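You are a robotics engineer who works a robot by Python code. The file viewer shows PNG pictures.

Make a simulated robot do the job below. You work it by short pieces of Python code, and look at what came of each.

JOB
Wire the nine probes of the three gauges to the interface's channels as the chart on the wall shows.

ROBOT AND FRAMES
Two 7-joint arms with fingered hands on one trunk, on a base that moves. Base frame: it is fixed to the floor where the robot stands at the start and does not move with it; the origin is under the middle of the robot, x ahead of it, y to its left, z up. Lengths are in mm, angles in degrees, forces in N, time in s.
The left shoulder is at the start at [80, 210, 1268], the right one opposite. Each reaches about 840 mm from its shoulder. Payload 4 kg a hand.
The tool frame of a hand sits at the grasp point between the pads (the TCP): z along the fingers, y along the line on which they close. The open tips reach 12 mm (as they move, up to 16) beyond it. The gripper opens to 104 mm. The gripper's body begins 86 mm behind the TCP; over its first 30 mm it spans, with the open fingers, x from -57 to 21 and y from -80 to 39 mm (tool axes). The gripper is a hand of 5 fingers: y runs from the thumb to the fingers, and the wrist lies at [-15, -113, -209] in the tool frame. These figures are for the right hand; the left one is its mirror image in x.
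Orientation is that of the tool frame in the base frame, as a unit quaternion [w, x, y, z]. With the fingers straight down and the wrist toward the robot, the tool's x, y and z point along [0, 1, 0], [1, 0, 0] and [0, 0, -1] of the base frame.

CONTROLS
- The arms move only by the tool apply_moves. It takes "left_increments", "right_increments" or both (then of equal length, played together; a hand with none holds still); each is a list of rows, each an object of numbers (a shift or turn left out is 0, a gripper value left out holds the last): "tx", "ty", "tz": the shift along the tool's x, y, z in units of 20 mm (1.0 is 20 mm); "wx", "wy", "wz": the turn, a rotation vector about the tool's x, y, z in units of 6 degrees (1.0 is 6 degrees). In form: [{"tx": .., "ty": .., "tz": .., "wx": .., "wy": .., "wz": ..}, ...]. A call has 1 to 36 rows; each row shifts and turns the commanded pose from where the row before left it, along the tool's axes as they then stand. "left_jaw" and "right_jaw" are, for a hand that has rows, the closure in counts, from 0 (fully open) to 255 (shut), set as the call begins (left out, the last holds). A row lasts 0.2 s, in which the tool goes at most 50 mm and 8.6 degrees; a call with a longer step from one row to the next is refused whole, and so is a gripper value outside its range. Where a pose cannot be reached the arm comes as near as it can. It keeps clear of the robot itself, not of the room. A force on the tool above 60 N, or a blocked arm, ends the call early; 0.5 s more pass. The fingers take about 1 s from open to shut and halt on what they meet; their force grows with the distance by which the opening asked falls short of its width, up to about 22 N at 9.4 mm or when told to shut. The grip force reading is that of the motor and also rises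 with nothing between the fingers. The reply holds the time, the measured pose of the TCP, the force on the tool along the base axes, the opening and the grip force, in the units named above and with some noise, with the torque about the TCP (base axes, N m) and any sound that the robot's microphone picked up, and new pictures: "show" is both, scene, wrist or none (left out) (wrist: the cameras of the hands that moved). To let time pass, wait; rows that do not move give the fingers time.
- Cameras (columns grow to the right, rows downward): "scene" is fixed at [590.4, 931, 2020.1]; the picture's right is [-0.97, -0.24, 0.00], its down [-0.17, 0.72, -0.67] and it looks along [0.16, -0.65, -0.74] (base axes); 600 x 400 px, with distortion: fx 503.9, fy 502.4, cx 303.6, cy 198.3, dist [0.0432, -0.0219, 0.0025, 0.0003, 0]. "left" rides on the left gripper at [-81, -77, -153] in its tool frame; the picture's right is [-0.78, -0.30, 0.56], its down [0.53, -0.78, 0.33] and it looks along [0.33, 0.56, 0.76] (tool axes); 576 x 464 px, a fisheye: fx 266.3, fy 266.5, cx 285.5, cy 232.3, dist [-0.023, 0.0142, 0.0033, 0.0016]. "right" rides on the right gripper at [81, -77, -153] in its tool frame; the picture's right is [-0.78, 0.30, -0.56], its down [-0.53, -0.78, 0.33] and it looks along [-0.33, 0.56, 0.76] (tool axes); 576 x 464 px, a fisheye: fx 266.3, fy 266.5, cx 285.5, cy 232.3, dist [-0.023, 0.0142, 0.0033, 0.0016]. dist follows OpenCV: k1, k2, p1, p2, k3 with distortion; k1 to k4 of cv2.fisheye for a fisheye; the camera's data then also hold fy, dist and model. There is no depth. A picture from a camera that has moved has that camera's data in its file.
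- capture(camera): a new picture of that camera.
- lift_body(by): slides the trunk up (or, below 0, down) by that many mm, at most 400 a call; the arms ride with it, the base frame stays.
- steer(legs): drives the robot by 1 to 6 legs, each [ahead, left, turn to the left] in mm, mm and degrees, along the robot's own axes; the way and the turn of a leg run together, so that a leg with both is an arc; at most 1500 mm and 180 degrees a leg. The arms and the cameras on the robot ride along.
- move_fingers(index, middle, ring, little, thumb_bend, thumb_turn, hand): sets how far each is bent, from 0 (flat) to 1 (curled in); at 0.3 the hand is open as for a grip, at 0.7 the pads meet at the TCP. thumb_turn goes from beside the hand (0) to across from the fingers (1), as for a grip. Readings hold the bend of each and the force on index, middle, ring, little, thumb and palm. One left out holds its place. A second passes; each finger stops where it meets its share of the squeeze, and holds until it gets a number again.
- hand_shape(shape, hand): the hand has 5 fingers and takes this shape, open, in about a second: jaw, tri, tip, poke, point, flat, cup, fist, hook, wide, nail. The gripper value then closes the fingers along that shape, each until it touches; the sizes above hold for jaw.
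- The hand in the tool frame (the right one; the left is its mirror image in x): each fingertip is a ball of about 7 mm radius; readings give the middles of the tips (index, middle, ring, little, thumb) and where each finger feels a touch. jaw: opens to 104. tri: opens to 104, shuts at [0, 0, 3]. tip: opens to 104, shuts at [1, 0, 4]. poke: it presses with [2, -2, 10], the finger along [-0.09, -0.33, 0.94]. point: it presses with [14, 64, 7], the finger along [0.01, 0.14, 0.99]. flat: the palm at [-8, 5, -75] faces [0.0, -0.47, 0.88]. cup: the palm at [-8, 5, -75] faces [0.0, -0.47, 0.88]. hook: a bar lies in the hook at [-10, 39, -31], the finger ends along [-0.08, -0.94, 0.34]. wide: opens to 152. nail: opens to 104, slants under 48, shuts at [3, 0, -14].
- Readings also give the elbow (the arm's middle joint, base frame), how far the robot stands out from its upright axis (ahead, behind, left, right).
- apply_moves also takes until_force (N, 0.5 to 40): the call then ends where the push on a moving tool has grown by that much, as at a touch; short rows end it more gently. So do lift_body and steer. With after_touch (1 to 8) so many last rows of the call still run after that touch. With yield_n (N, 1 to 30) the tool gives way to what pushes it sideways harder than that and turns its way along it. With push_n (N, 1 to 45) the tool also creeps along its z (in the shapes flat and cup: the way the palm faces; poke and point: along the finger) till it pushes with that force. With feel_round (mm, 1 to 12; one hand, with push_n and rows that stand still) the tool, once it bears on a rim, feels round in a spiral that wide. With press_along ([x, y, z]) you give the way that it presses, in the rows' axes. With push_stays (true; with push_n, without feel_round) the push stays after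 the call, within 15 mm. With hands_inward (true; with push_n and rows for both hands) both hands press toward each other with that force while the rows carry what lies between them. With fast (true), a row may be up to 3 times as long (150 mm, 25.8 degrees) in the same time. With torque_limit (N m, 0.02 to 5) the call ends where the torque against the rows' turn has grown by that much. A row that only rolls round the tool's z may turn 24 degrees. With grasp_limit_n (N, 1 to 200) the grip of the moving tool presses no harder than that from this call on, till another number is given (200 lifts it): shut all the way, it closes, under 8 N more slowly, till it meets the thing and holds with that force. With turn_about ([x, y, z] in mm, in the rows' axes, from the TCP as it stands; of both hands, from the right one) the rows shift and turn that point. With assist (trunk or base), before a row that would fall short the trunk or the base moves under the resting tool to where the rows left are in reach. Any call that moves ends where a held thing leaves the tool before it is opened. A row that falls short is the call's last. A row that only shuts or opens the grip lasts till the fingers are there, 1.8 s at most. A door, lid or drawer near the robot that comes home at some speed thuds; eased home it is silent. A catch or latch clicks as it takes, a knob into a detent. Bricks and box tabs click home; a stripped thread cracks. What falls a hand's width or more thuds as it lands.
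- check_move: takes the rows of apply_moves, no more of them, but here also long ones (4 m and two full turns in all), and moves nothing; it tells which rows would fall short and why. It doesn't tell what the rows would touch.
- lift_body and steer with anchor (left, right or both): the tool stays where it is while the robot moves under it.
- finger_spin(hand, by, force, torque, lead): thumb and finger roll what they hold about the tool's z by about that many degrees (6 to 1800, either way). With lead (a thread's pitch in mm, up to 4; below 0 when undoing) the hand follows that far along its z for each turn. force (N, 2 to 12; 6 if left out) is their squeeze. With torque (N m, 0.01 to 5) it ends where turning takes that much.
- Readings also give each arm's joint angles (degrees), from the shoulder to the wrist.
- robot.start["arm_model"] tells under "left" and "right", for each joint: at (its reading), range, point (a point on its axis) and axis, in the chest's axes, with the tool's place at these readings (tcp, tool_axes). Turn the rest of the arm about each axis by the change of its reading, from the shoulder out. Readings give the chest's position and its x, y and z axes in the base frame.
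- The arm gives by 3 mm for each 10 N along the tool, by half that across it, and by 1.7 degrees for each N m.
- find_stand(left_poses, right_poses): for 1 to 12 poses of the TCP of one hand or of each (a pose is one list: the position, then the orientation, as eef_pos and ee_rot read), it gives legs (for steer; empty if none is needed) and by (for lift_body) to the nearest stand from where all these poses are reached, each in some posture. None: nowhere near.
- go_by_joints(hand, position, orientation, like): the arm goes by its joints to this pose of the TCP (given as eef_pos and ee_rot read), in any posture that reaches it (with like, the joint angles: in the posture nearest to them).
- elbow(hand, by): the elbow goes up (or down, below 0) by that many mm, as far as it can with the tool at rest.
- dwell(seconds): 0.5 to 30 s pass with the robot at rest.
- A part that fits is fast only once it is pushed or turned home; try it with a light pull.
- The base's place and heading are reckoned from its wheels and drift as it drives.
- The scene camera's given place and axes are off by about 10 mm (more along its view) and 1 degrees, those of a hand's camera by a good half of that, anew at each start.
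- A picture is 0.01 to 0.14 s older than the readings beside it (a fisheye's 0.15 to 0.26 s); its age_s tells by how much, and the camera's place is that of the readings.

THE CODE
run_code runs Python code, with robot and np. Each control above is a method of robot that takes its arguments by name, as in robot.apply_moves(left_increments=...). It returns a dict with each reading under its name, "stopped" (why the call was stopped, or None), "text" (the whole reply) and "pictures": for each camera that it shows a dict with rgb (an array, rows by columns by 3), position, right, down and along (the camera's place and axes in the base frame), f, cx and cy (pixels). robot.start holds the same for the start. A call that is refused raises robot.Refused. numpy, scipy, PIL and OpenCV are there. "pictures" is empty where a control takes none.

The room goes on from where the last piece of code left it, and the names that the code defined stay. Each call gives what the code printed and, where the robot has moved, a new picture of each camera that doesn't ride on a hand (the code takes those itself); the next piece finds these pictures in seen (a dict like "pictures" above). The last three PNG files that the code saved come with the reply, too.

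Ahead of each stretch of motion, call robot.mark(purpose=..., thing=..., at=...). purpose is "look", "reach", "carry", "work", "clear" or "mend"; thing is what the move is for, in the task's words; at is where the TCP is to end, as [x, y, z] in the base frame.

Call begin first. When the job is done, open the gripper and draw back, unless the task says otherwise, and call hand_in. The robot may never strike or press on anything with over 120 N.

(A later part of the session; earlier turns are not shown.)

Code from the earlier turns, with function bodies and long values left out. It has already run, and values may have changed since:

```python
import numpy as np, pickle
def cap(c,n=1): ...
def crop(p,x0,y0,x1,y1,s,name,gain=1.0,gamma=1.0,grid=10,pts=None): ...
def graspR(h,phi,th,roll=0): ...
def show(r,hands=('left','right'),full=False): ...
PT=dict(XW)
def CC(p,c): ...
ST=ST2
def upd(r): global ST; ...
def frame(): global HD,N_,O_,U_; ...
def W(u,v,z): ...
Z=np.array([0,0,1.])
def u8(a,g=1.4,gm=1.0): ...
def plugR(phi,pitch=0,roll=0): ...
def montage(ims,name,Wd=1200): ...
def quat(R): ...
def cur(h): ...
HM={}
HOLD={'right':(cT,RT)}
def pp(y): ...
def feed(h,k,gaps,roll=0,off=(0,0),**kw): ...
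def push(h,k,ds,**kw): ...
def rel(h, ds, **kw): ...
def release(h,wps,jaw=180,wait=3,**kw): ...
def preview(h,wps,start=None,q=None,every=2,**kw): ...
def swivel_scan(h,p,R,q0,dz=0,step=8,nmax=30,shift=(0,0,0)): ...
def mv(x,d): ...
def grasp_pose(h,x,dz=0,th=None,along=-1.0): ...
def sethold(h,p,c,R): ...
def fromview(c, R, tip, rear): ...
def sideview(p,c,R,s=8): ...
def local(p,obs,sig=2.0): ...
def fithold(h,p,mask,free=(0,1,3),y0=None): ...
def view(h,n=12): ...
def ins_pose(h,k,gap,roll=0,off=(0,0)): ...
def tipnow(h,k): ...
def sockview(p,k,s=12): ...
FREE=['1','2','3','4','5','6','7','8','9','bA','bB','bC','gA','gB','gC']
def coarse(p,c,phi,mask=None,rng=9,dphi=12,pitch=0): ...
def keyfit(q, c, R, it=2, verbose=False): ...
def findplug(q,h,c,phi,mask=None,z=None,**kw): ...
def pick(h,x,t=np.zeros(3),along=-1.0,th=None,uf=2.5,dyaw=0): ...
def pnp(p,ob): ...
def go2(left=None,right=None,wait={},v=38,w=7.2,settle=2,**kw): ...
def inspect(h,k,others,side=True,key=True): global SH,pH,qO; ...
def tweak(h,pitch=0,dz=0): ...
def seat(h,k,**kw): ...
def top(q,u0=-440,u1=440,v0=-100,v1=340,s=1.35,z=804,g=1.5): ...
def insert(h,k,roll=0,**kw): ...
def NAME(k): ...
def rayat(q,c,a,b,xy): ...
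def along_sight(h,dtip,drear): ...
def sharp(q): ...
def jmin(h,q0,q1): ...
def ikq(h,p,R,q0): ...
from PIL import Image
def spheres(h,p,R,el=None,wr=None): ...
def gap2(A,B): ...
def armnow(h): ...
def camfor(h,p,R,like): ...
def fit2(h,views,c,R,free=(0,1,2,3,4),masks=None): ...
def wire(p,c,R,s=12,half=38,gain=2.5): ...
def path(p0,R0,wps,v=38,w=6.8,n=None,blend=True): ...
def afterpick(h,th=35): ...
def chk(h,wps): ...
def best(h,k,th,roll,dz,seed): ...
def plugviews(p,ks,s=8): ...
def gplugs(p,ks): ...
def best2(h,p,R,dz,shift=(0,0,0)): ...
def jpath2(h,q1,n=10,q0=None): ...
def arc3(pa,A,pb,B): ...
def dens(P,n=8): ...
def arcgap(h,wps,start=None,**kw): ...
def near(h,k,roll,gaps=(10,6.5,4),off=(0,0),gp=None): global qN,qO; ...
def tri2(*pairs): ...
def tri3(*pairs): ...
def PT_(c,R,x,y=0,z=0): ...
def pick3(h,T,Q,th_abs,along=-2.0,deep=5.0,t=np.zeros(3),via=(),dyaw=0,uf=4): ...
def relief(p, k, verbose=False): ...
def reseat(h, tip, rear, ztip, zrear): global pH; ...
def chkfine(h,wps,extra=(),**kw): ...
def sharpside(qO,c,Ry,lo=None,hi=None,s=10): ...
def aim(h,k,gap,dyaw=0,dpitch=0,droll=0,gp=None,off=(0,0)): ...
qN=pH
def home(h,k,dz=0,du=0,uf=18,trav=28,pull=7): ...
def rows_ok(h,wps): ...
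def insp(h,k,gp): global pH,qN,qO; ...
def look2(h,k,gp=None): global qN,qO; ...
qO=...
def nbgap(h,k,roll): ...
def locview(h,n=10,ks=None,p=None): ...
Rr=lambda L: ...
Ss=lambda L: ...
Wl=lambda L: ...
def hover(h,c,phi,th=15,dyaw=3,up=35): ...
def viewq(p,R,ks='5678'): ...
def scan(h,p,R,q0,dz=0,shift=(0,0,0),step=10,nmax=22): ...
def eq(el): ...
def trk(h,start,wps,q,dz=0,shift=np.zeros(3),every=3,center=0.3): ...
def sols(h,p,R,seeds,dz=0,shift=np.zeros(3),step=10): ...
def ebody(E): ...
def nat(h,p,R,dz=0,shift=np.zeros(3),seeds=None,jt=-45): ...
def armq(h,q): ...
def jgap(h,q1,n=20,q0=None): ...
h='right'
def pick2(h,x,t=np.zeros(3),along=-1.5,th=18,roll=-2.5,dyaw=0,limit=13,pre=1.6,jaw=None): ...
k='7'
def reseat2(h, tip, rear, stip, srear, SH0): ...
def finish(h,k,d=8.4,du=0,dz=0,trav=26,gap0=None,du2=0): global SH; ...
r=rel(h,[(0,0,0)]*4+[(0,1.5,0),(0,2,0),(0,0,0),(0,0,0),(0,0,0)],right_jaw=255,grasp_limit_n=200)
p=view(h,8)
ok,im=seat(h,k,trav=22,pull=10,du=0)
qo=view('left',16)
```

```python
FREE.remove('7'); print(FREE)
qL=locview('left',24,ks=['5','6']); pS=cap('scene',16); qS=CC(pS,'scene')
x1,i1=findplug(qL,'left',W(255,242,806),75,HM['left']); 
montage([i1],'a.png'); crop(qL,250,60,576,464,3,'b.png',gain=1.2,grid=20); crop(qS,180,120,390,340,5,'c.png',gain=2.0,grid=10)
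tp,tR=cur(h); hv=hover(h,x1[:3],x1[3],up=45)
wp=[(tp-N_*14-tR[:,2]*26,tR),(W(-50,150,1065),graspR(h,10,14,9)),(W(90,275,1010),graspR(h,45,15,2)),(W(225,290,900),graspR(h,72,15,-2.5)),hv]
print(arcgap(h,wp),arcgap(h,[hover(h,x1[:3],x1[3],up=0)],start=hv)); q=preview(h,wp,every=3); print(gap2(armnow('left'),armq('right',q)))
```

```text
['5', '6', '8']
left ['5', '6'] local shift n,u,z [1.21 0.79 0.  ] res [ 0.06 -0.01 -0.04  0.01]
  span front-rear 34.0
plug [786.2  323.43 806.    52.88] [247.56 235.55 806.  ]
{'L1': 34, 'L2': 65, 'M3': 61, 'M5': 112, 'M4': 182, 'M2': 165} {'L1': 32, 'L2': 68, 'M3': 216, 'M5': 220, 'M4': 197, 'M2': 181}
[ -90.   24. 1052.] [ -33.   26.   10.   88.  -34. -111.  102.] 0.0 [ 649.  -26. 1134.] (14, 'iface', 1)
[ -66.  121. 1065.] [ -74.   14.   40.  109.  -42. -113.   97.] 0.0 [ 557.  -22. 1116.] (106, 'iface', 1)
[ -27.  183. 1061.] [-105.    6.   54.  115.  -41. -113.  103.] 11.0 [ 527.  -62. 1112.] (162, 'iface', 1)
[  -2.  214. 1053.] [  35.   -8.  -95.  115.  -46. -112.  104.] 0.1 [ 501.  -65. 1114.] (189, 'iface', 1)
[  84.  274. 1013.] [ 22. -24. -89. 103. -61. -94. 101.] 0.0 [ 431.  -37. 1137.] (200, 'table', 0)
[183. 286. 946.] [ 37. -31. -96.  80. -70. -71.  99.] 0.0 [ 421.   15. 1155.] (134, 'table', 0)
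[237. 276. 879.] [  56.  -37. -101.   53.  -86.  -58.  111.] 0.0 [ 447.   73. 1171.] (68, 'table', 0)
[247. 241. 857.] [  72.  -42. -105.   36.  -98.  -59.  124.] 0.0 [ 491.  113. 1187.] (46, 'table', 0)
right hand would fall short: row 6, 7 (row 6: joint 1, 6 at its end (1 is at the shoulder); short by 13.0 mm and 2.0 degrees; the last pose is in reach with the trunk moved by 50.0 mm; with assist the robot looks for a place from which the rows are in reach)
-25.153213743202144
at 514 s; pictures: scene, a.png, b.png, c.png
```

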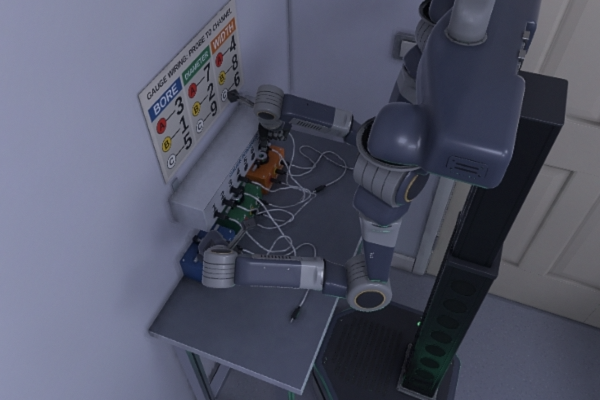

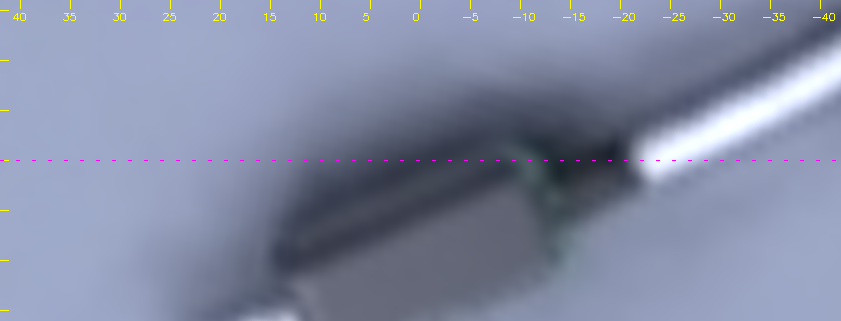

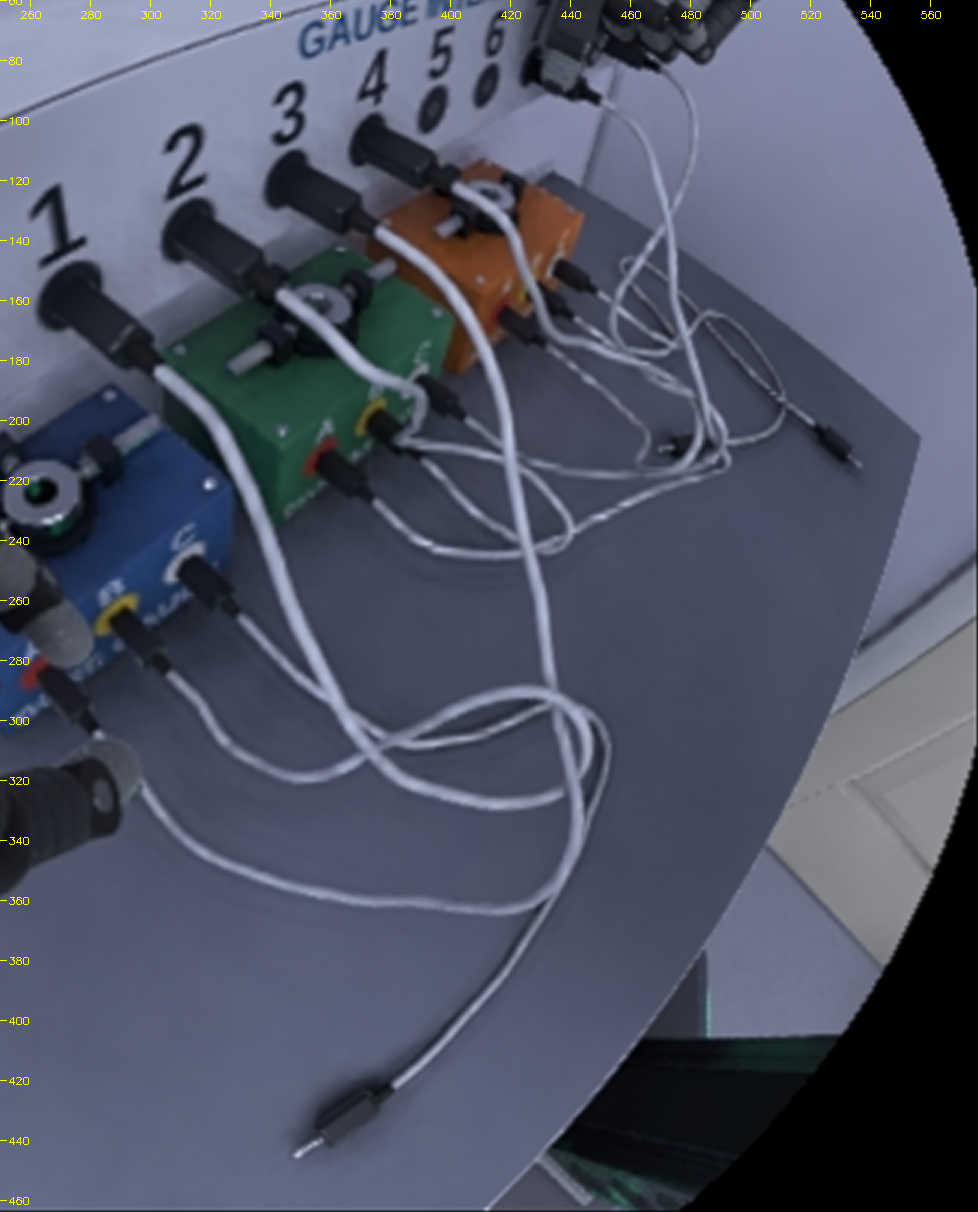

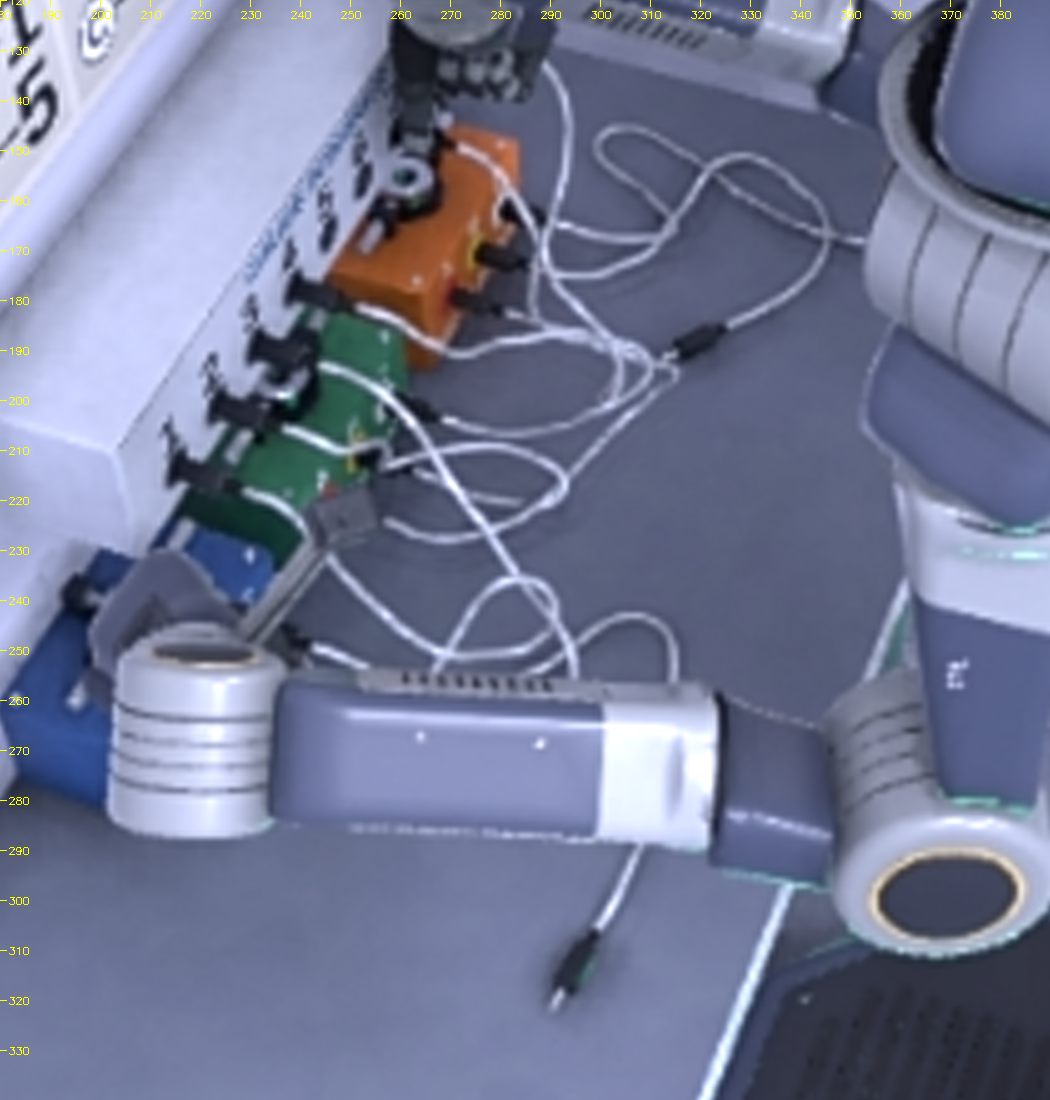

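```python
x1,i1=findplug(qS,'right',W(255,242,806),76); x1b,i1b=findplug(qL,'left',x1[:3],x1[3],HM['left'],rng=4,dphi=6); montage([i1,i1b],'a.png')
hv=hover(h,x1[:3],x1[3],up=45); qh=np.array(nat('right',*hv)[0][1],float); print(qh)
for x_ in scan('left',*cur('left'),np.array(ST['left_joint angles']),step=10,nmax=8): print(x_,round(gap2(armq('left',x_[1]),armq('right',qh))))
for wp in ([(tp-N_*14-tR[:,2]*26,tR),(W(-60,130,1050),graspR(h,10,17,9)),(W(70,250,985),graspR(h,42,17,2)),(W(225,290,900),graspR(h,72,15,-2.5)),hv],
           [(tp-N_*14-tR[:,2]*26,tR),(W(-55,130,1050),graspR(h,20,20,12)),(W(70,250,985),graspR(h,55,20,6)),(W(225,290,900),graspR(h,75,15,-2.5)),hv]):
    print(arcgap(h,wp),chkfine(h,wp))
```

```text
span front-rear 40.0
plug [781.32 328.27 806.    76.72] [251.77 240.98 806.  ]
  span front-rear 37.8
plug [778.   329.25 806.    76.68] [252.34 244.39 806.  ]
[-46.  30. -69.  53. -15. -70. 125.]
(18, [89, 22, -78, 89, 64, -75, -25], [60, 318, -279]) 54
(21, [86, 18, -71, 89, 61, -78, -27], [65, 298, -286]) 41
(26, [81, 15, -64, 89, 58, -81, -28], [70, 281, -291]) 30
(31, [76, 13, -56, 89, 55, -83, -30], [75, 268, -294]) 25
(31, [71, 12, -49, 89, 53, -84, -31], [79, 258, -296]) 22
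(29, [65, 10, -41, 89, 52, -86, -32], [82, 250, -297]) 12
(28, [58, 10, -34, 89, 50, -87, -33], [85, 243, -298]) 7
(27, [52, 9, -26, 89, 49, -88, -34], [88, 237, -298]) 0
(27, [46, 9, -19, 89, 48, -88, -34], [91, 232, -299]) -4
(26, [39, 8, -11, 89, 47, -89, -35], [93, 227, -299]) -10
(25, [32, 8, -4, 89, 46, -90, -36], [96, 222, -299]) -14
(24, [26, 8, 3, 89, 45, -91, -36], [98, 218, -299]) -17
(24, [19, 8, 11, 89, 44, -91, -37], [101, 213, -299]) -21
(23, [13, 9, 18, 89, 43, -92, -38], [104, 208, -299]) -25
(22, [6, 9, 26, 89, 42, -93, -38], [107, 203, -299]) -29
(22, [0, 9, 33, 89, 41, -93, -39], [110, 198, -298]) -32
(21, [-6, 10, 41, 89, 40, -94, -40], [114, 192, -297]) -35
{'L1': 26, 'L2': 56, 'M3': 61, 'M5': 91, 'M4': 166, 'M2': 131} (17, 'every row is in reach')
{'L1': 26, 'L2': 56, 'M3': 61, 'M5': 88, 'M4': 161, 'M2': 131} (18, 'every row is in reach')
at 514 s; pictures: scene, a.png
```

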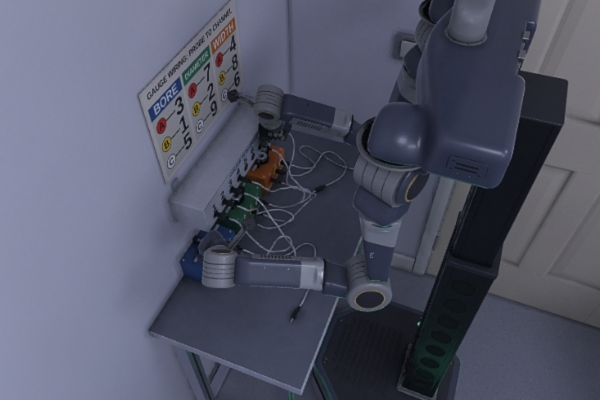

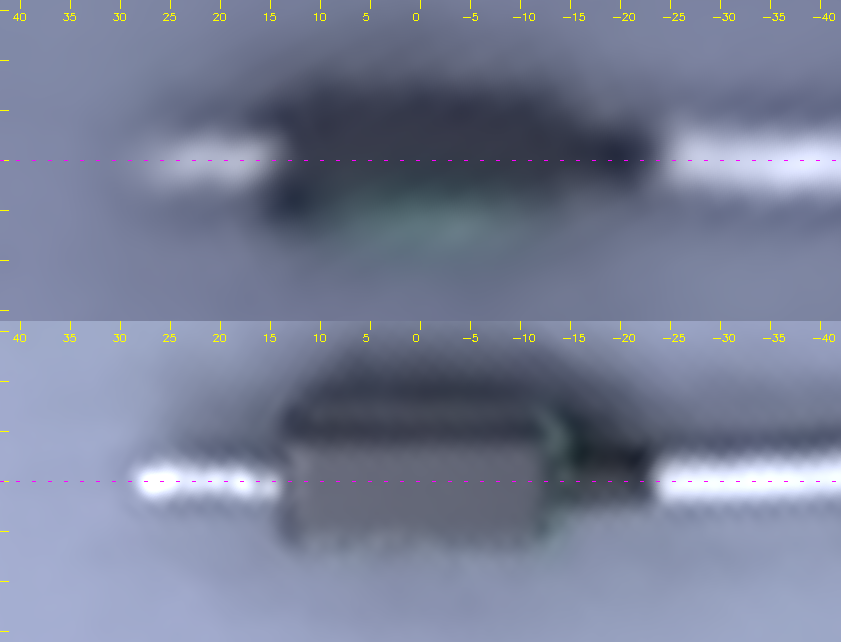

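```python
x1=x1b.copy(); x1[:2]=(780,329); hv=hover(h,x1[:3],x1[3],up=38)
wp=[(tp-N_*14-tR[:,2]*26,tR),(W(-58,130,1050),graspR(h,14,18,10)),(W(55,250,965),graspR(h,48,18,3)),(W(190,285,875),graspR(h,74,15,-2.5)),hv]
print(arcgap(h,wp),chkfine(h,wp))
Ps=path(tp,tR,wp)
for x_ in scan('left',*cur('left'),np.array(ST['left_joint angles']),step=10,nmax=18)[:20:2]:
    A=armq('left',x_[1]); print(x_,round(min(gap2(A,spheres(h,p,R)) for p,R in Ps)))
```

```text
{'L1': 26, 'L2': 54, 'M3': 61, 'M5': 84, 'M4': 166, 'M2': 116} (17, 'every row is in reach')
(25, [77, 69, -122, 89, 117, -27, -25], [122, 489, -98]) 131
(25, [82, 61, -115, 89, 103, -35, -20], [96, 476, -136]) 131
(21, [86, 52, -108, 89, 92, -45, -18], [74, 450, -179]) 126
(17, [90, 42, -99, 89, 82, -56, -19], [59, 411, -220]) 130
(16, [91, 31, -90, 89, 72, -66, -21], [55, 365, -255]) 93
(18, [89, 22, -78, 89, 64, -75, -25], [60, 318, -279]) 58
(26, [81, 15, -64, 89, 58, -81, -28], [70, 281, -291]) 32
(31, [71, 12, -49, 89, 53, -84, -31], [79, 258, -296]) 17
(28, [58, 10, -34, 89, 50, -87, -33], [85, 243, -298]) 3
(27, [46, 9, -19, 89, 48, -88, -34], [91, 232, -299]) -5
at 514 s; pictures: scene
```

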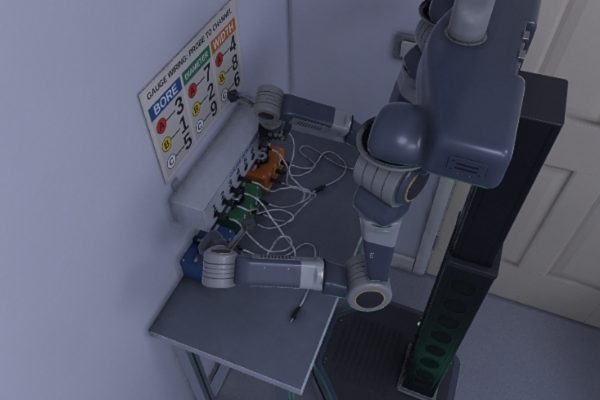

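```python
robot.mark(purpose='clear',thing='left elbow out of the way to the bore gauge probe C lead',at=cur('left')[0].tolist())
r=upd(robot.elbow(hand='left',by=42)); show(r,['left'])
A=armnow('left'); g=min(gap2(A,spheres(h,p,R)) for p,R in Ps); print('gap',g)
if g>50:
    robot.mark(purpose='reach',thing='free plug of the bore gauge probe C lead',at=[x1[0],x1[1],812])
    r=go2(right=wp,wait={h:3},right_jaw=192,w=7.2,settle=3)
    qR=view('right',16); x,im=findplug(qR,h,x1[:3],x1[3],HM[h],rng=5,dphi=8)
    montage([im],'a.png'); Image.fromarray(u8(qR['rgb'],1.4,0.9)).resize((1152,928),Image.BICUBIC).save('b.png')
```

```text
t 515.9 stopped None
left pos [939.8, 297.4, 996.3] F [0.4, 0.8, -0.5] w 23.5 gf 0.2 ff [0.0, 0.1, 0.1, 0.0, 0.0, 0.0] q [91.8, 30.7, -90.0, 90.0, 71.6, -66.2, -21.2] elb [594.1, 493.3, 1153.7]
gap 93.15078145991711
t 521.9 stopped None
right pos [771.5, 327.5, 850.6] F [0.0, -0.7, -0.4] w 23.0 gf 0.0 ff [0.0, 0.0, 0.0, 0.1, 0.1, 0.1] q [-65.1, 20.7, -29.3, 52.2, -34.3, -65.4, 114.5] elb [601.9, -6.9, 1125.5]
    [] rows 23
   err right [-2.93  1.08  0.67] [-0.21  0.22 -0.16]
  span front-rear 37.5
plug [779.38 327.99 806.    76.35] [251.26 242.86 806.  ]
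at 522 s; pictures: scene, a.png, b.png
```

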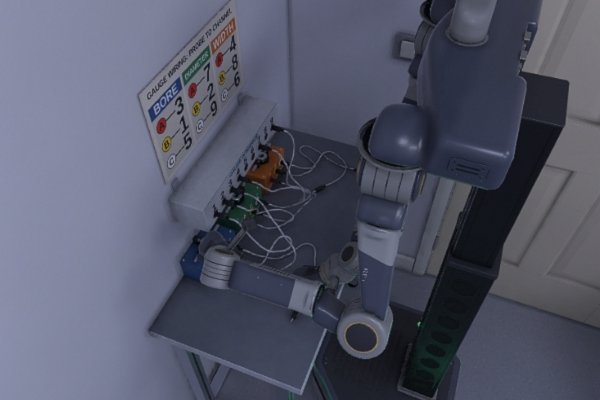

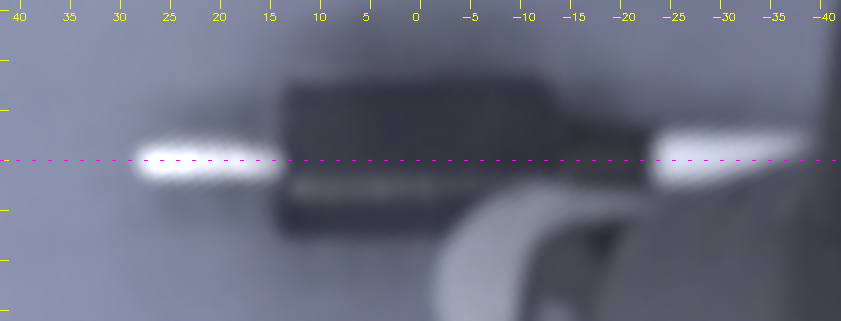

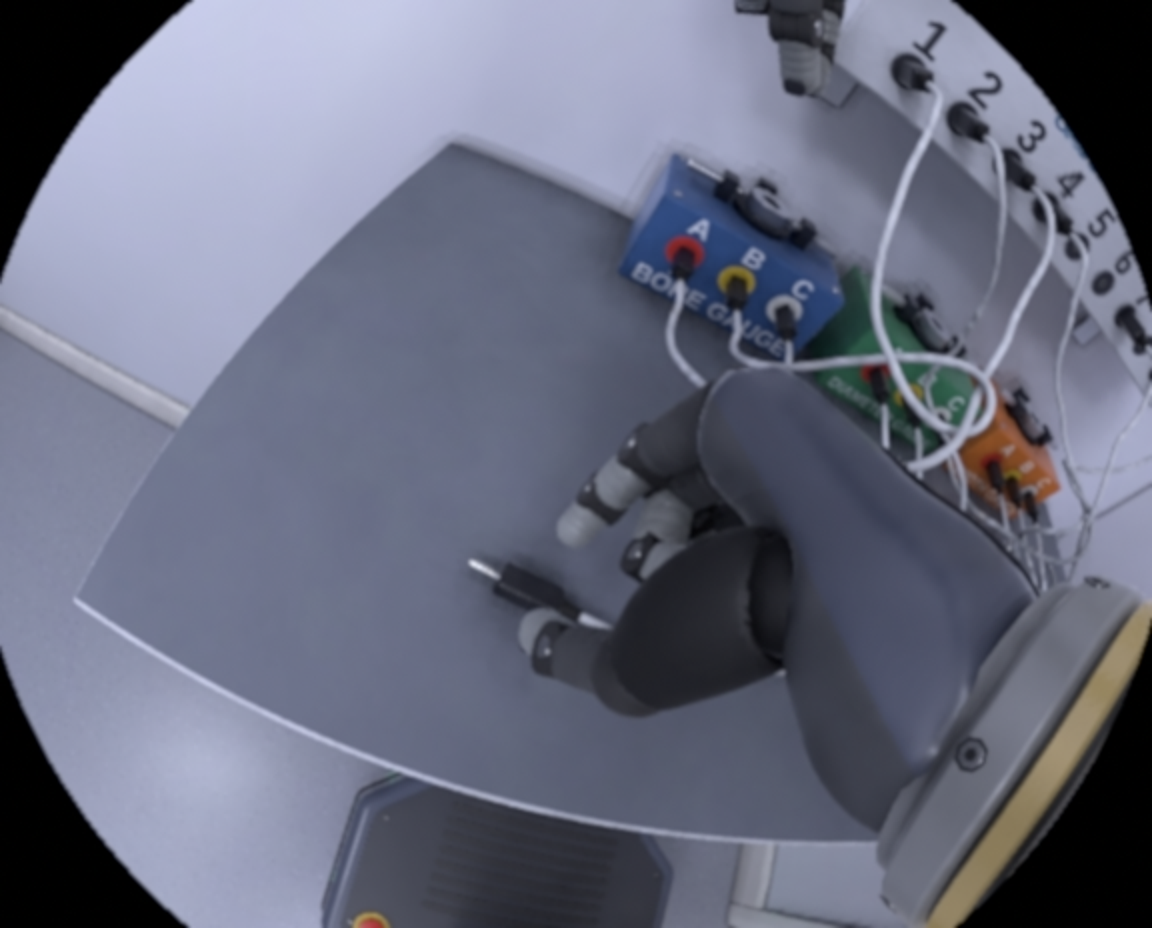

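```python
im=pick2(h,x,th=18,along=-2.0,dyaw=3)
if im is not None: montage([im],'a.png'); print(HOLD[h])
SH=np.zeros(3); k='5'; pi=ins_pose(h,k,14,14); tp,tR=cur(h)
wp=[(tp+Z*28-N_*10,tR),(W(165,290,875),graspR(h,66,18,0)),(W(60,250,965),graspR(h,35,18,4)),(W(10,150,1035),graspR(h,5,18,10)),(pi[0]-N_*35+Z*6,pi[1]),pi]
print(arcgap(h,wp),chkfine(h,wp,[(pi[0]+N_*38,pi[1])],v=34,w=6.5),nbgap(h,k,14)); A=armnow('left'); print(min(gap2(A,spheres(h,p,R)) for p,R in path(tp,tR,wp)))
```

```text
t 524.8 stopped stopped in row 10 (right hand): the force on the tool changed by as much as was asked; the commanded pose now lies on the row's line, as far along as the tool got
right pos [779.6, 323.2, 813.7] F [-0.3, -0.5, -0.5] w 23.3 gf 0.1 ff [0.1, 0.1, 0.1, 0.0, 0.0, 0.1] q [-64.9, 20.8, -30.1, 43.7, -38.4, -56.4, 123.0] elb [601.5, -1.9, 1123.4]
   tcp [779.16 324.53 814.3 ] last aim [778.96 324.39 806.08]
   touch height over aim 2.215128423346414 [0.1, 0.1, 0.1, 0.0, 0.0, 0.1] [0.2, 20.1, 5.7] [0.0, -20.9, 3.2]
t 526.6 stopped None
right pos [778.2, 324.5, 813.4] F [-0.1, 0.9, 1.8] w 5.5 gf 13.8 ff [15.2, 0.1, 0.1, 0.0, 17.6, 0.1] q [-65.2, 21.1, -30.1, 43.2, -38.4, -56.3, 123.4] elb [600.2, -5.2, 1128.8]
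   F n,u,z [-0.21  0.88  1.8 ] tcp [247.4  242.85 812.67] []
   touch [[1.7, 5.4, 3.6], None, None, None, [-1.8, -9.1, 4.8]] tips [3.7, 9.5, 5.1] [-1.6, -12.0, 2.5]
hold [2.67 0.35 7.2 ] [ 0.95 -0.07  0.31]
hold change [ 0.42  2.26  0.   -6.43  0.    0.  ]
hold [ 2.94 -1.93  7.19] [0.95 0.04 0.31]
(array([ 2.94, -1.93,  7.19]), array([[ 0.95,  0.05,  0.31],
       [ 0.04, -1.  ,  0.04],
       [ 0.31, -0.03, -0.95]]))
{'L1': 23, 'L2': 60, 'M3': 93, 'M5': 33, 'M4': 104, 'M2': 122} (19, 'every row is in reach') {'4': (25, 8)}
97.11414713119763
at 527 s; pictures: scene, a.png
```

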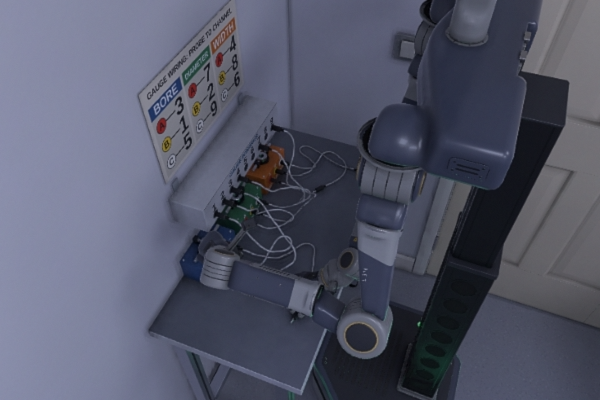

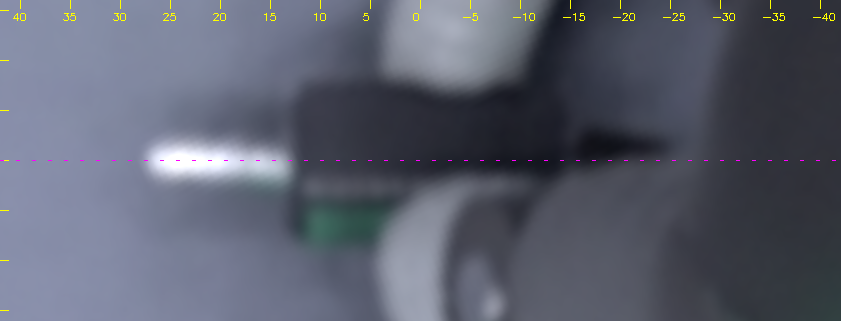

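```python
robot.mark(purpose='carry',thing='bore gauge probe C lead: plug to channel 5',at=(pi[0]+N_*27).tolist())
r=go2(right=wp,v=34,w=6.5,settle=3)
KS=['6','8']
insp(h,k,['gA','gB','gC']); Image.fromarray(u8(qO['rgb'],1.2,0.9)).resize((1152,928),Image.BICUBIC).save('b.png')
```

```text
t 532.2 stopped None
right pos [940.4, 49.9, 1033.9] F [-0.6, 0.8, -0.6] w 3.3 gf 5.8 ff [6.5, 0.1, 0.0, 0.0, 6.4, 0.0] q [-51.4, 23.9, 15.2, 86.0, -38.5, -107.2, 120.6] elb [618.9, -1.2, 1128.1]
    [] rows 21
   err right [-3.07 -0.65 -0.95] [ 0.25 -0.25 -0.28]
hold change [-0.73  0.47  0.    4.23  0.    0.  ]
hold [ 2.27 -2.43  6.95] [ 0.95 -0.03  0.31]
tip [ 1.22 17.74 -0.31] [0.8, 8.8, 5.0] [0.3, -13.9, 4.2]
left ['6', '8'] local shift n,u,z [-0.78  1.6   0.2 ] res [ 0.33 -0.44 -1.26  1.68]
{'gA': (0.8, 0.2), 'gB': (0.8, 1.0), 'gC': (2.2, 1.1)}
hole in side picture at 45.0 0.6  model tip z 0.6
at 533 s; pictures: scene, a.png, b.png
```

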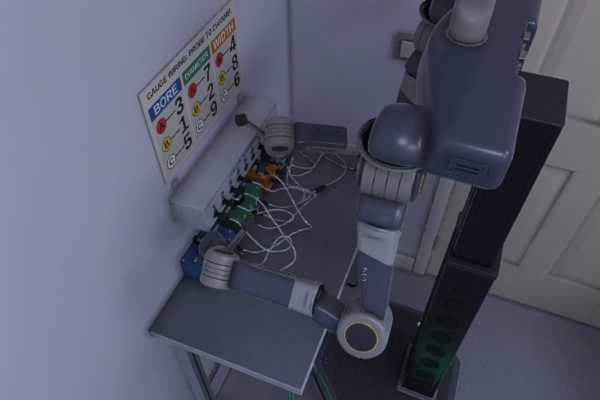

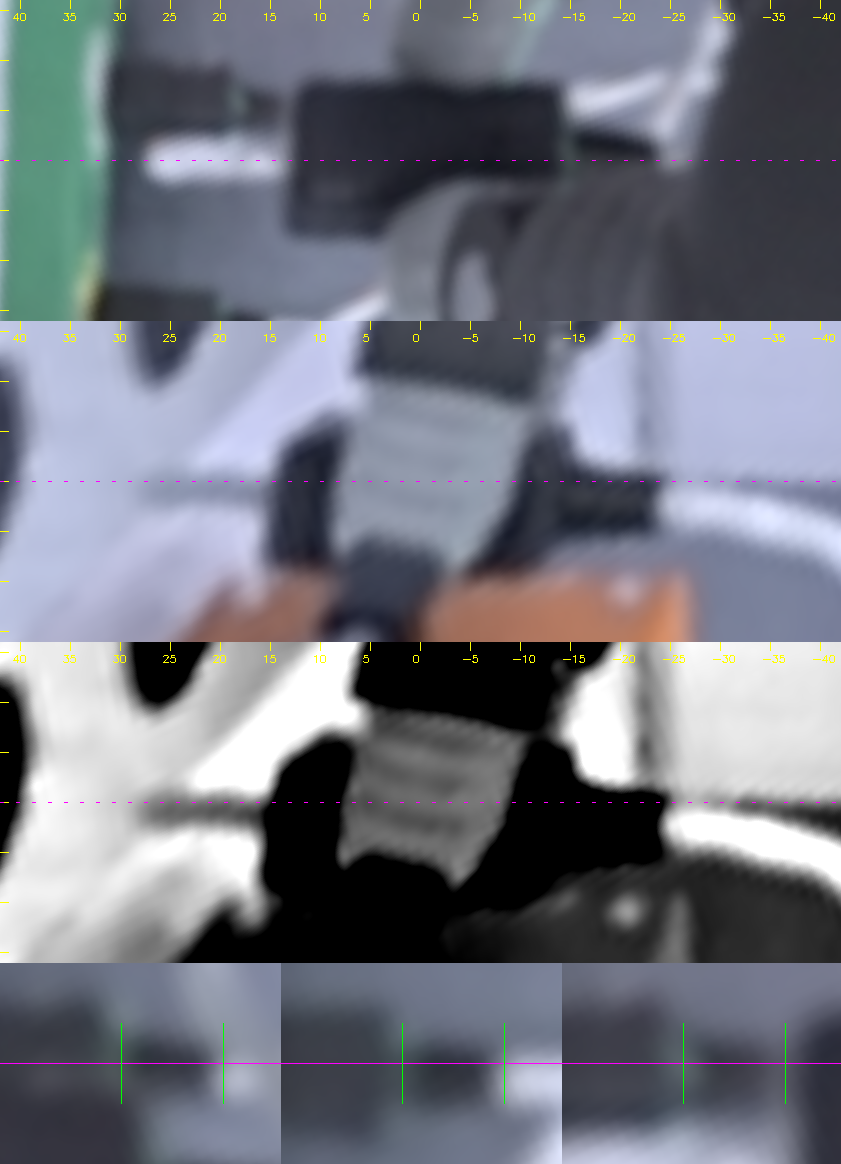

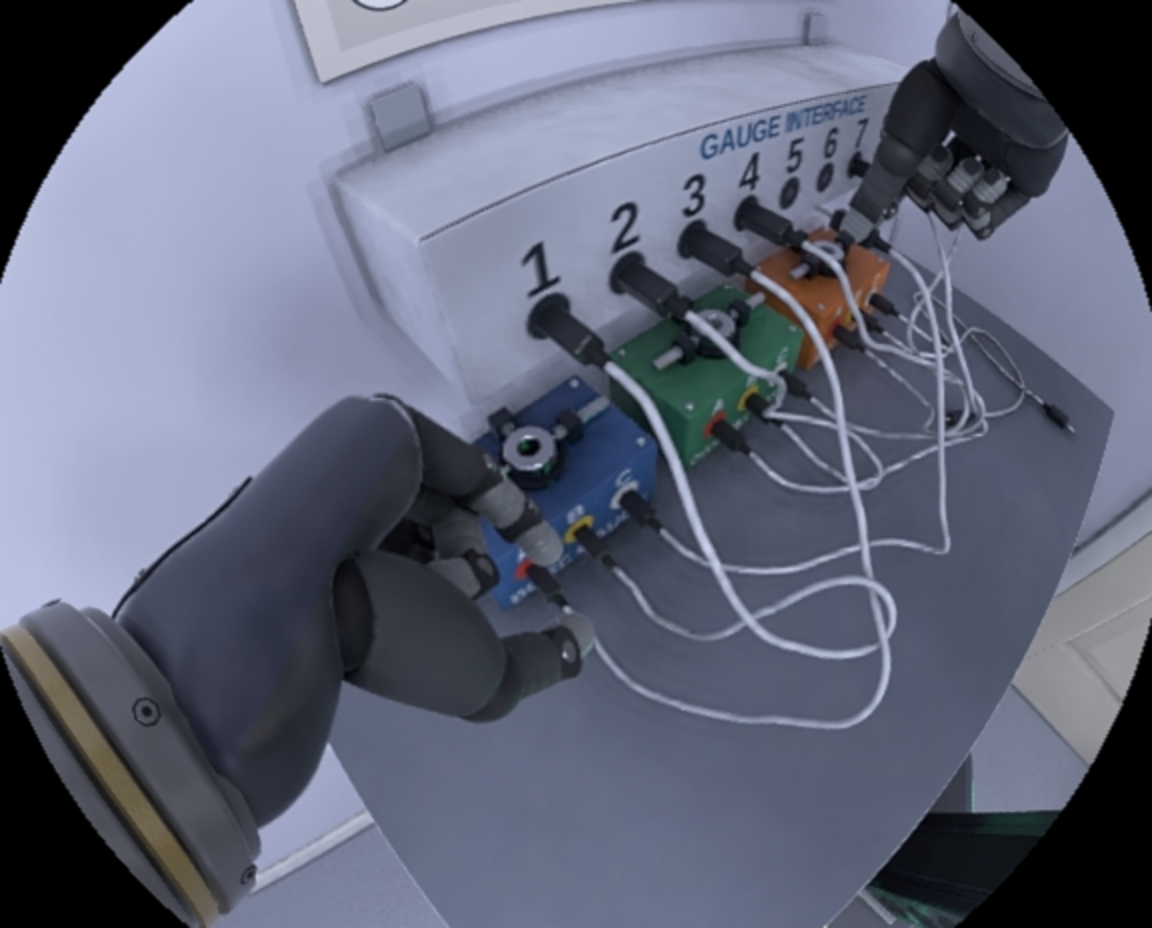

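```python
KS=['5','6']; SH=0.9*N_+0.8*U_; look2(h,k,['gA','gB','gC']); print(tipnow(h,k))
```

```text
left ['5', '6'] local shift n,u,z [ 0.11  0.57 -1.04] res [ 0.03  0.03 -0.02 -0.05]
{'gA': (0.8, 0.2), 'gB': (0.8, 1.0), 'gC': (2.2, 1.1)}
hole in side picture at 46.3 0.2  model tip z 0.6
[ 0.42 18.64 -0.31]
at 533 s; pictures: a.png
```

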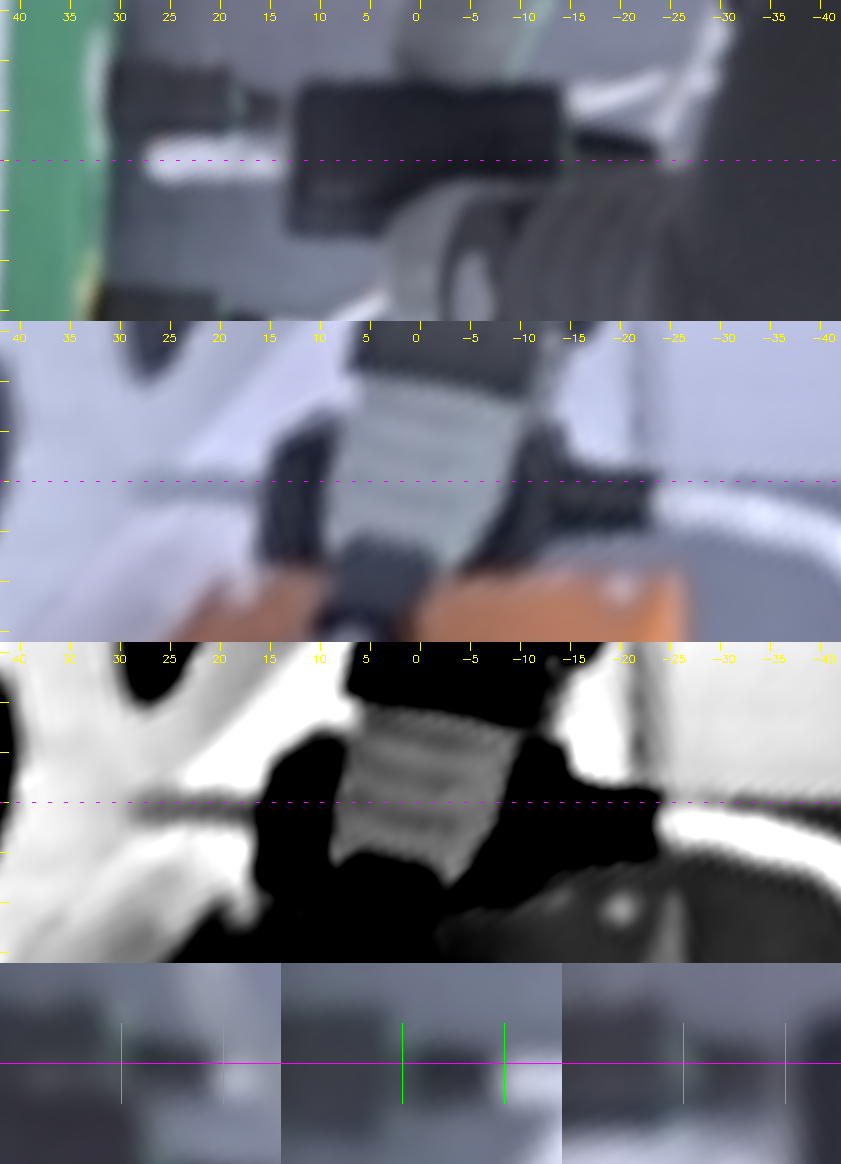

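```python
m,Rm=reseat2(h,(27.3,0),(-23.5,0),(28.5,-0.5),(-23.2,-2.2),SH)
sethold(h,qN['src'],m,Rm); ax=np.array([N_,U_,Z])@Rm[:,0]; yw,pt=np.degrees(np.arctan2(ax[1],ax[0])),np.degrees(np.arcsin(ax[2])); print(yw,pt)
aim(h,k,4.5,dyaw=-yw-1.5,dpitch=-pt*0.8,gp=['gA','gB','gC'])
```

```text
[   0.34   18.15 1028.91] res [np.float64(0.2), np.float64(0.2)]
[  -3.22   68.9  1025.57] res [np.float64(0.7), np.float64(0.7)]
len 50.98505388884686 axis n,u,z [1.   0.07 0.07]
hold [ 2.14 -2.16  8.15] [ 0.96 -0.04  0.27]
4.008170838684519 3.7605318621347856
t 533.8 stopped None
right pos [954.7, 49.5, 1035.6] F [1.0, -0.1, -0.5] w 3.3 gf 5.6 ff [6.4, 0.0, 0.0, 0.0, 6.4, 0.0] q [-49.4, 30.0, 16.7, 79.1, -38.9, -109.7, 122.2] elb [640.4, 17.3, 1139.9]
tip [-0.8   4.5   0.89] [0.8, 8.8, 5.0] [0.3, -13.9, 4.2]
left ['5', '6'] local shift n,u,z [-0.39  0.41 -0.75] res [ 0.1   0.08 -0.11 -0.11]
{'gA': (-0.0, -0.6), 'gB': (0.5, 0.8), 'gC': (1.2, 0.3)}
hole in side picture at 31.6 -0.7  model tip z 0.3
at 534 s; pictures: scene, a.png
```

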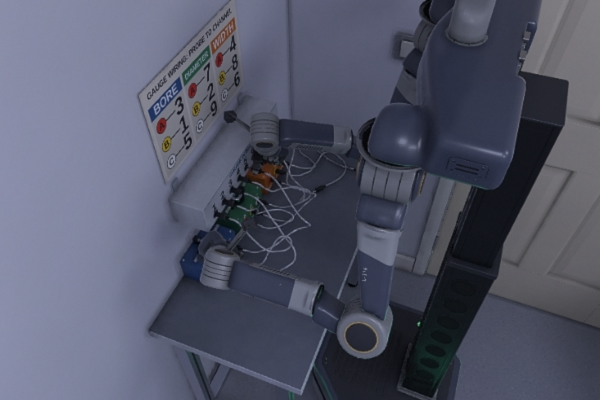

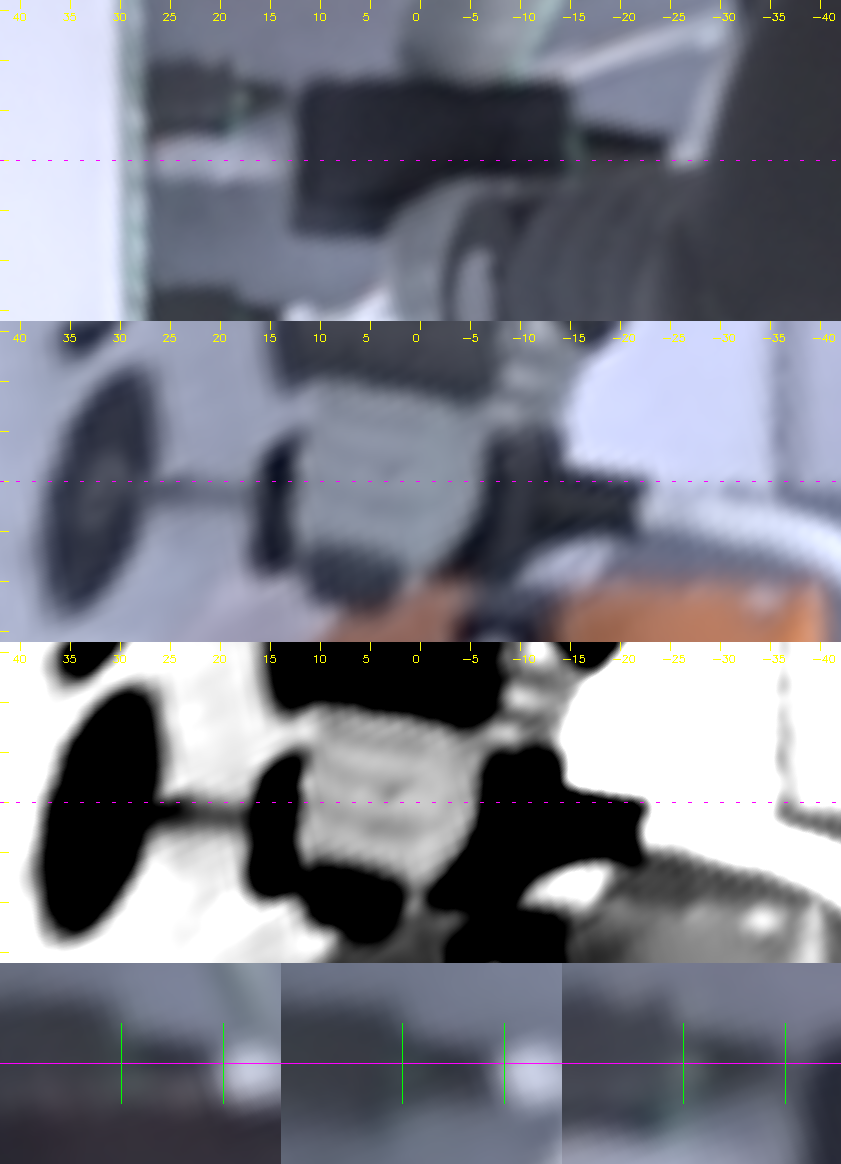

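```python
def home(h,k,dz=0,du=0,uf=18,trav=28,pull=7,lean=4.0):
    n=int(trav/2); B=np.array([N_,U_,Z]); side=-B@cur(h)[1][:,1]; side[0]=0
    ds=[np.array([a,0,0])+b*lean*side for a,b in ((0,0.3),(0,0.35),(0.2,0.35),(0.3,0),(0.7,0))]+[np.array([2,(du/2 if i<2 else 0),(dz/2 if i<2 else 0)+0.02])+0.1*side for i in range(n)]+[np.array([-pull/2,0,0])-(0.4+0.3*lean)*side]*2+[(0,0,0),(0,0,0)]
    r=rel(h,ds,until_force=uf,after_touch=4,grasp_limit_n=200); print('   tip',tipnow(h,k),r.get(h+'_mean force')); return r
def seat(h,k,**kw):
    r=home(h,k,**kw); snap='snap' in r['text']; Fn=np.array(r.get(h+'_mean force',r[h+'_force']))@N_
    if snap and Fn<2.5:
        d=min(10,0.65*(4-Fn)); r=rel(h,[(-d/2,0,0),(-d/2,0,0),(0,0,0),(0,0,0)])
    p=view(h,8); print('SNAP' if snap else 'NO SNAP'); return snap,sockview(p,k,10)
def finish(h,k,d=8.4,du=0,dz=0,trav=26,gap0=None,pull=10):
    global SH
    if gap0 is not None: SH=SH+N_*(gap0-tipnow(h,k)[1])
    o='left' if h=='right' else 'right'
    n=int(round(d/1.4)); ds=[(d/n,du if i==0 else 0,dz if i==0 else 0) for i in range(n)]
    r=rel(h,ds,until_force=3.5); g=tipnow(h,k)[1]; print('gap',g,r[h+'_fingertips'][0],r[h+'_fingertips'][4]); p=view(h,8); ims=[sockview(p,k,10)]
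    if g<-2.8:
        ok,im=seat(h,k,trav=trav,pull=pull); ims.append(im); print(ST[h+'_fingertips'][0],ST[h+'_fingertips'][4])
        if ok and k in FREE: FREE.remove(k)
    else: ok=False; print('NOT IN')
    qo=view(o,12); qo['position']=qo['position']-qO['t']; ims.append(sideview(qo,PT[k]-N_*13.3,plugR(HD),10))
    montage(ims,'a.png'); return ok
robot.mark(purpose='work',thing='bore gauge probe C lead: plug into channel 5',at=(cur(h)[0]+N_*17).tolist())
ok=finish(h,k,10.0,du=0.4,dz=0,gap0=4.0,trav=24); print(ok)
```

```text
t 536.0 stopped stopped in row 7 (right hand): the force on the tool changed by as much as was asked; the commanded pose now lies on the row's line, as far along as the tool got
right pos [962.2, 48.6, 1035.1] F [-2.5, 0.1, -0.7] w 4.6 gf 9.7 ff [10.1, 0.1, 0.0, 0.1, 9.9, 0.0] q [-48.5, 31.1, 16.7, 77.3, -39.1, -108.8, 121.8] elb [644.5, 21.6, 1146.8]
   F n,u,z [-2.49 -0.21 -0.7 ] tcp [  -2.87   27.   1035.35] ["stopped in row 7 (right hand): the force on the tool changed by as much as was asked; the commanded pose now lies on the row's line, as far along as the tool got"]
gap -4.028160108395083 [1.4, 8.9, 4.4] [-0.8, -12.6, 2.7]
t 541.0 stopped None
right pos [975.9, 50.1, 1035.1] F [0.0, 0.1, 0.5] w 3.7 gf 9.9 ff [11.2, 0.0, 0.0, 0.0, 11.0, 0.1] q [-47.3, 32.9, 16.7, 74.8, -39.5, -107.6, 121.9] elb [652.2, 25.1, 1148.7]
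   F n,u,z [-0.01  0.1   0.5 ] tcp [  -0.73   13.89 1036.05] ['heard: snap']
   tip [  1.12 -17.2    0.59] [-0.36, 0.28, 0.36]
t 542.3 stopped None
right pos [972.6, 49.4, 1036.3] F [5.8, -0.8, -0.7] w 2.9 gf 21.5 ff [22.4, 0.0, 0.1, 0.0, 22.3, 0.0] q [-47.6, 32.5, 16.6, 75.6, -39.5, -107.8, 122.0] elb [650.1, 18.1, 1145.6]
   F n,u,z [ 5.85 -0.09 -0.7 ] tcp [  -2.91   15.11 1036.39] []
SNAP
[1.1, 9.7, 5.2] [-2.0, -11.2, 3.0]
True
at 542 s; pictures: scene, a.png
```

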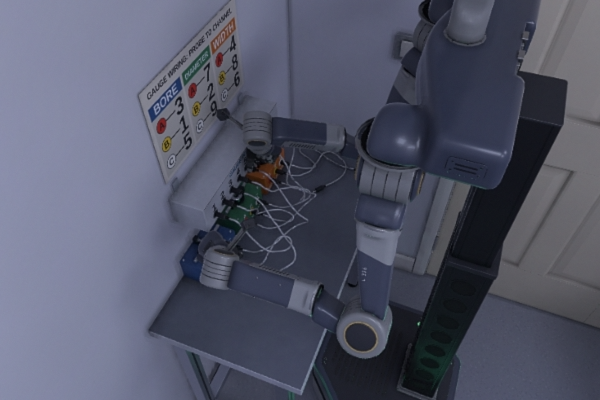

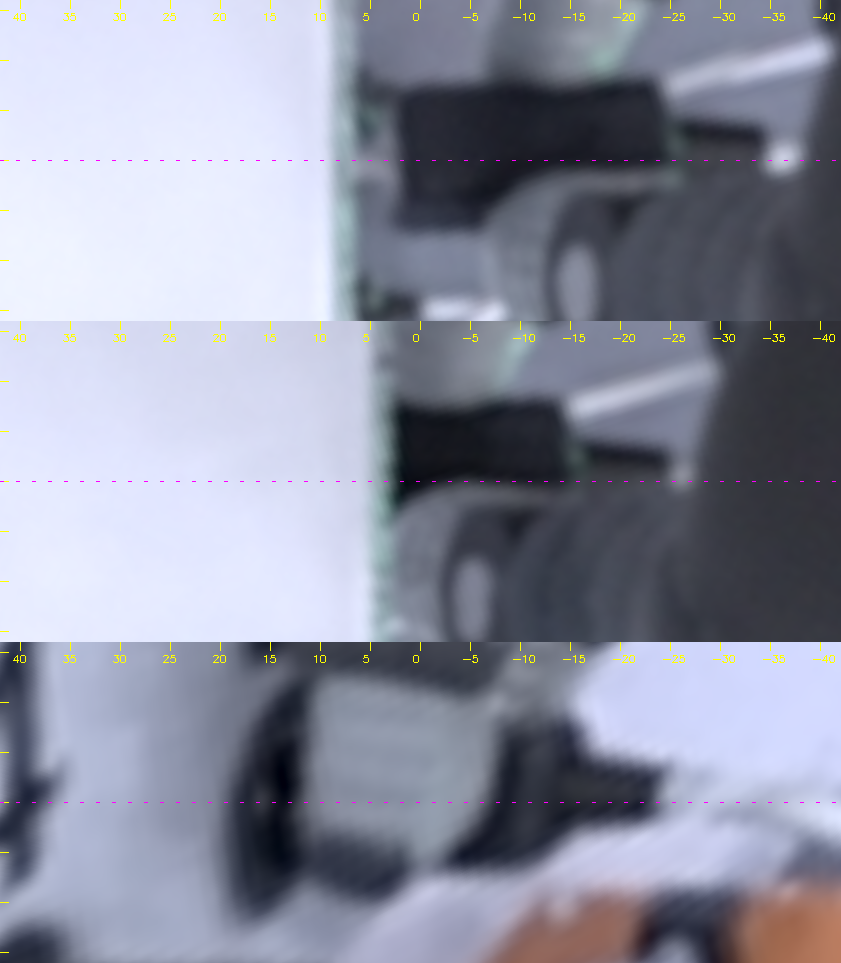

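```python
qL=view('left',24); pS=cap('scene',16); qS=CC(pS,'scene')
crop(qL,400,90,576,300,5,'b.png',gain=1.3,grid=10); crop(qS,235,130,385,280,7,'c.png',gain=2.0,grid=10)
montage([top(qL,u0=-440,u1=0,v0=-20,v1=340,s=2),],'a.png')
```

```text
at 542 s; pictures: b.png, c.png, a.png
```

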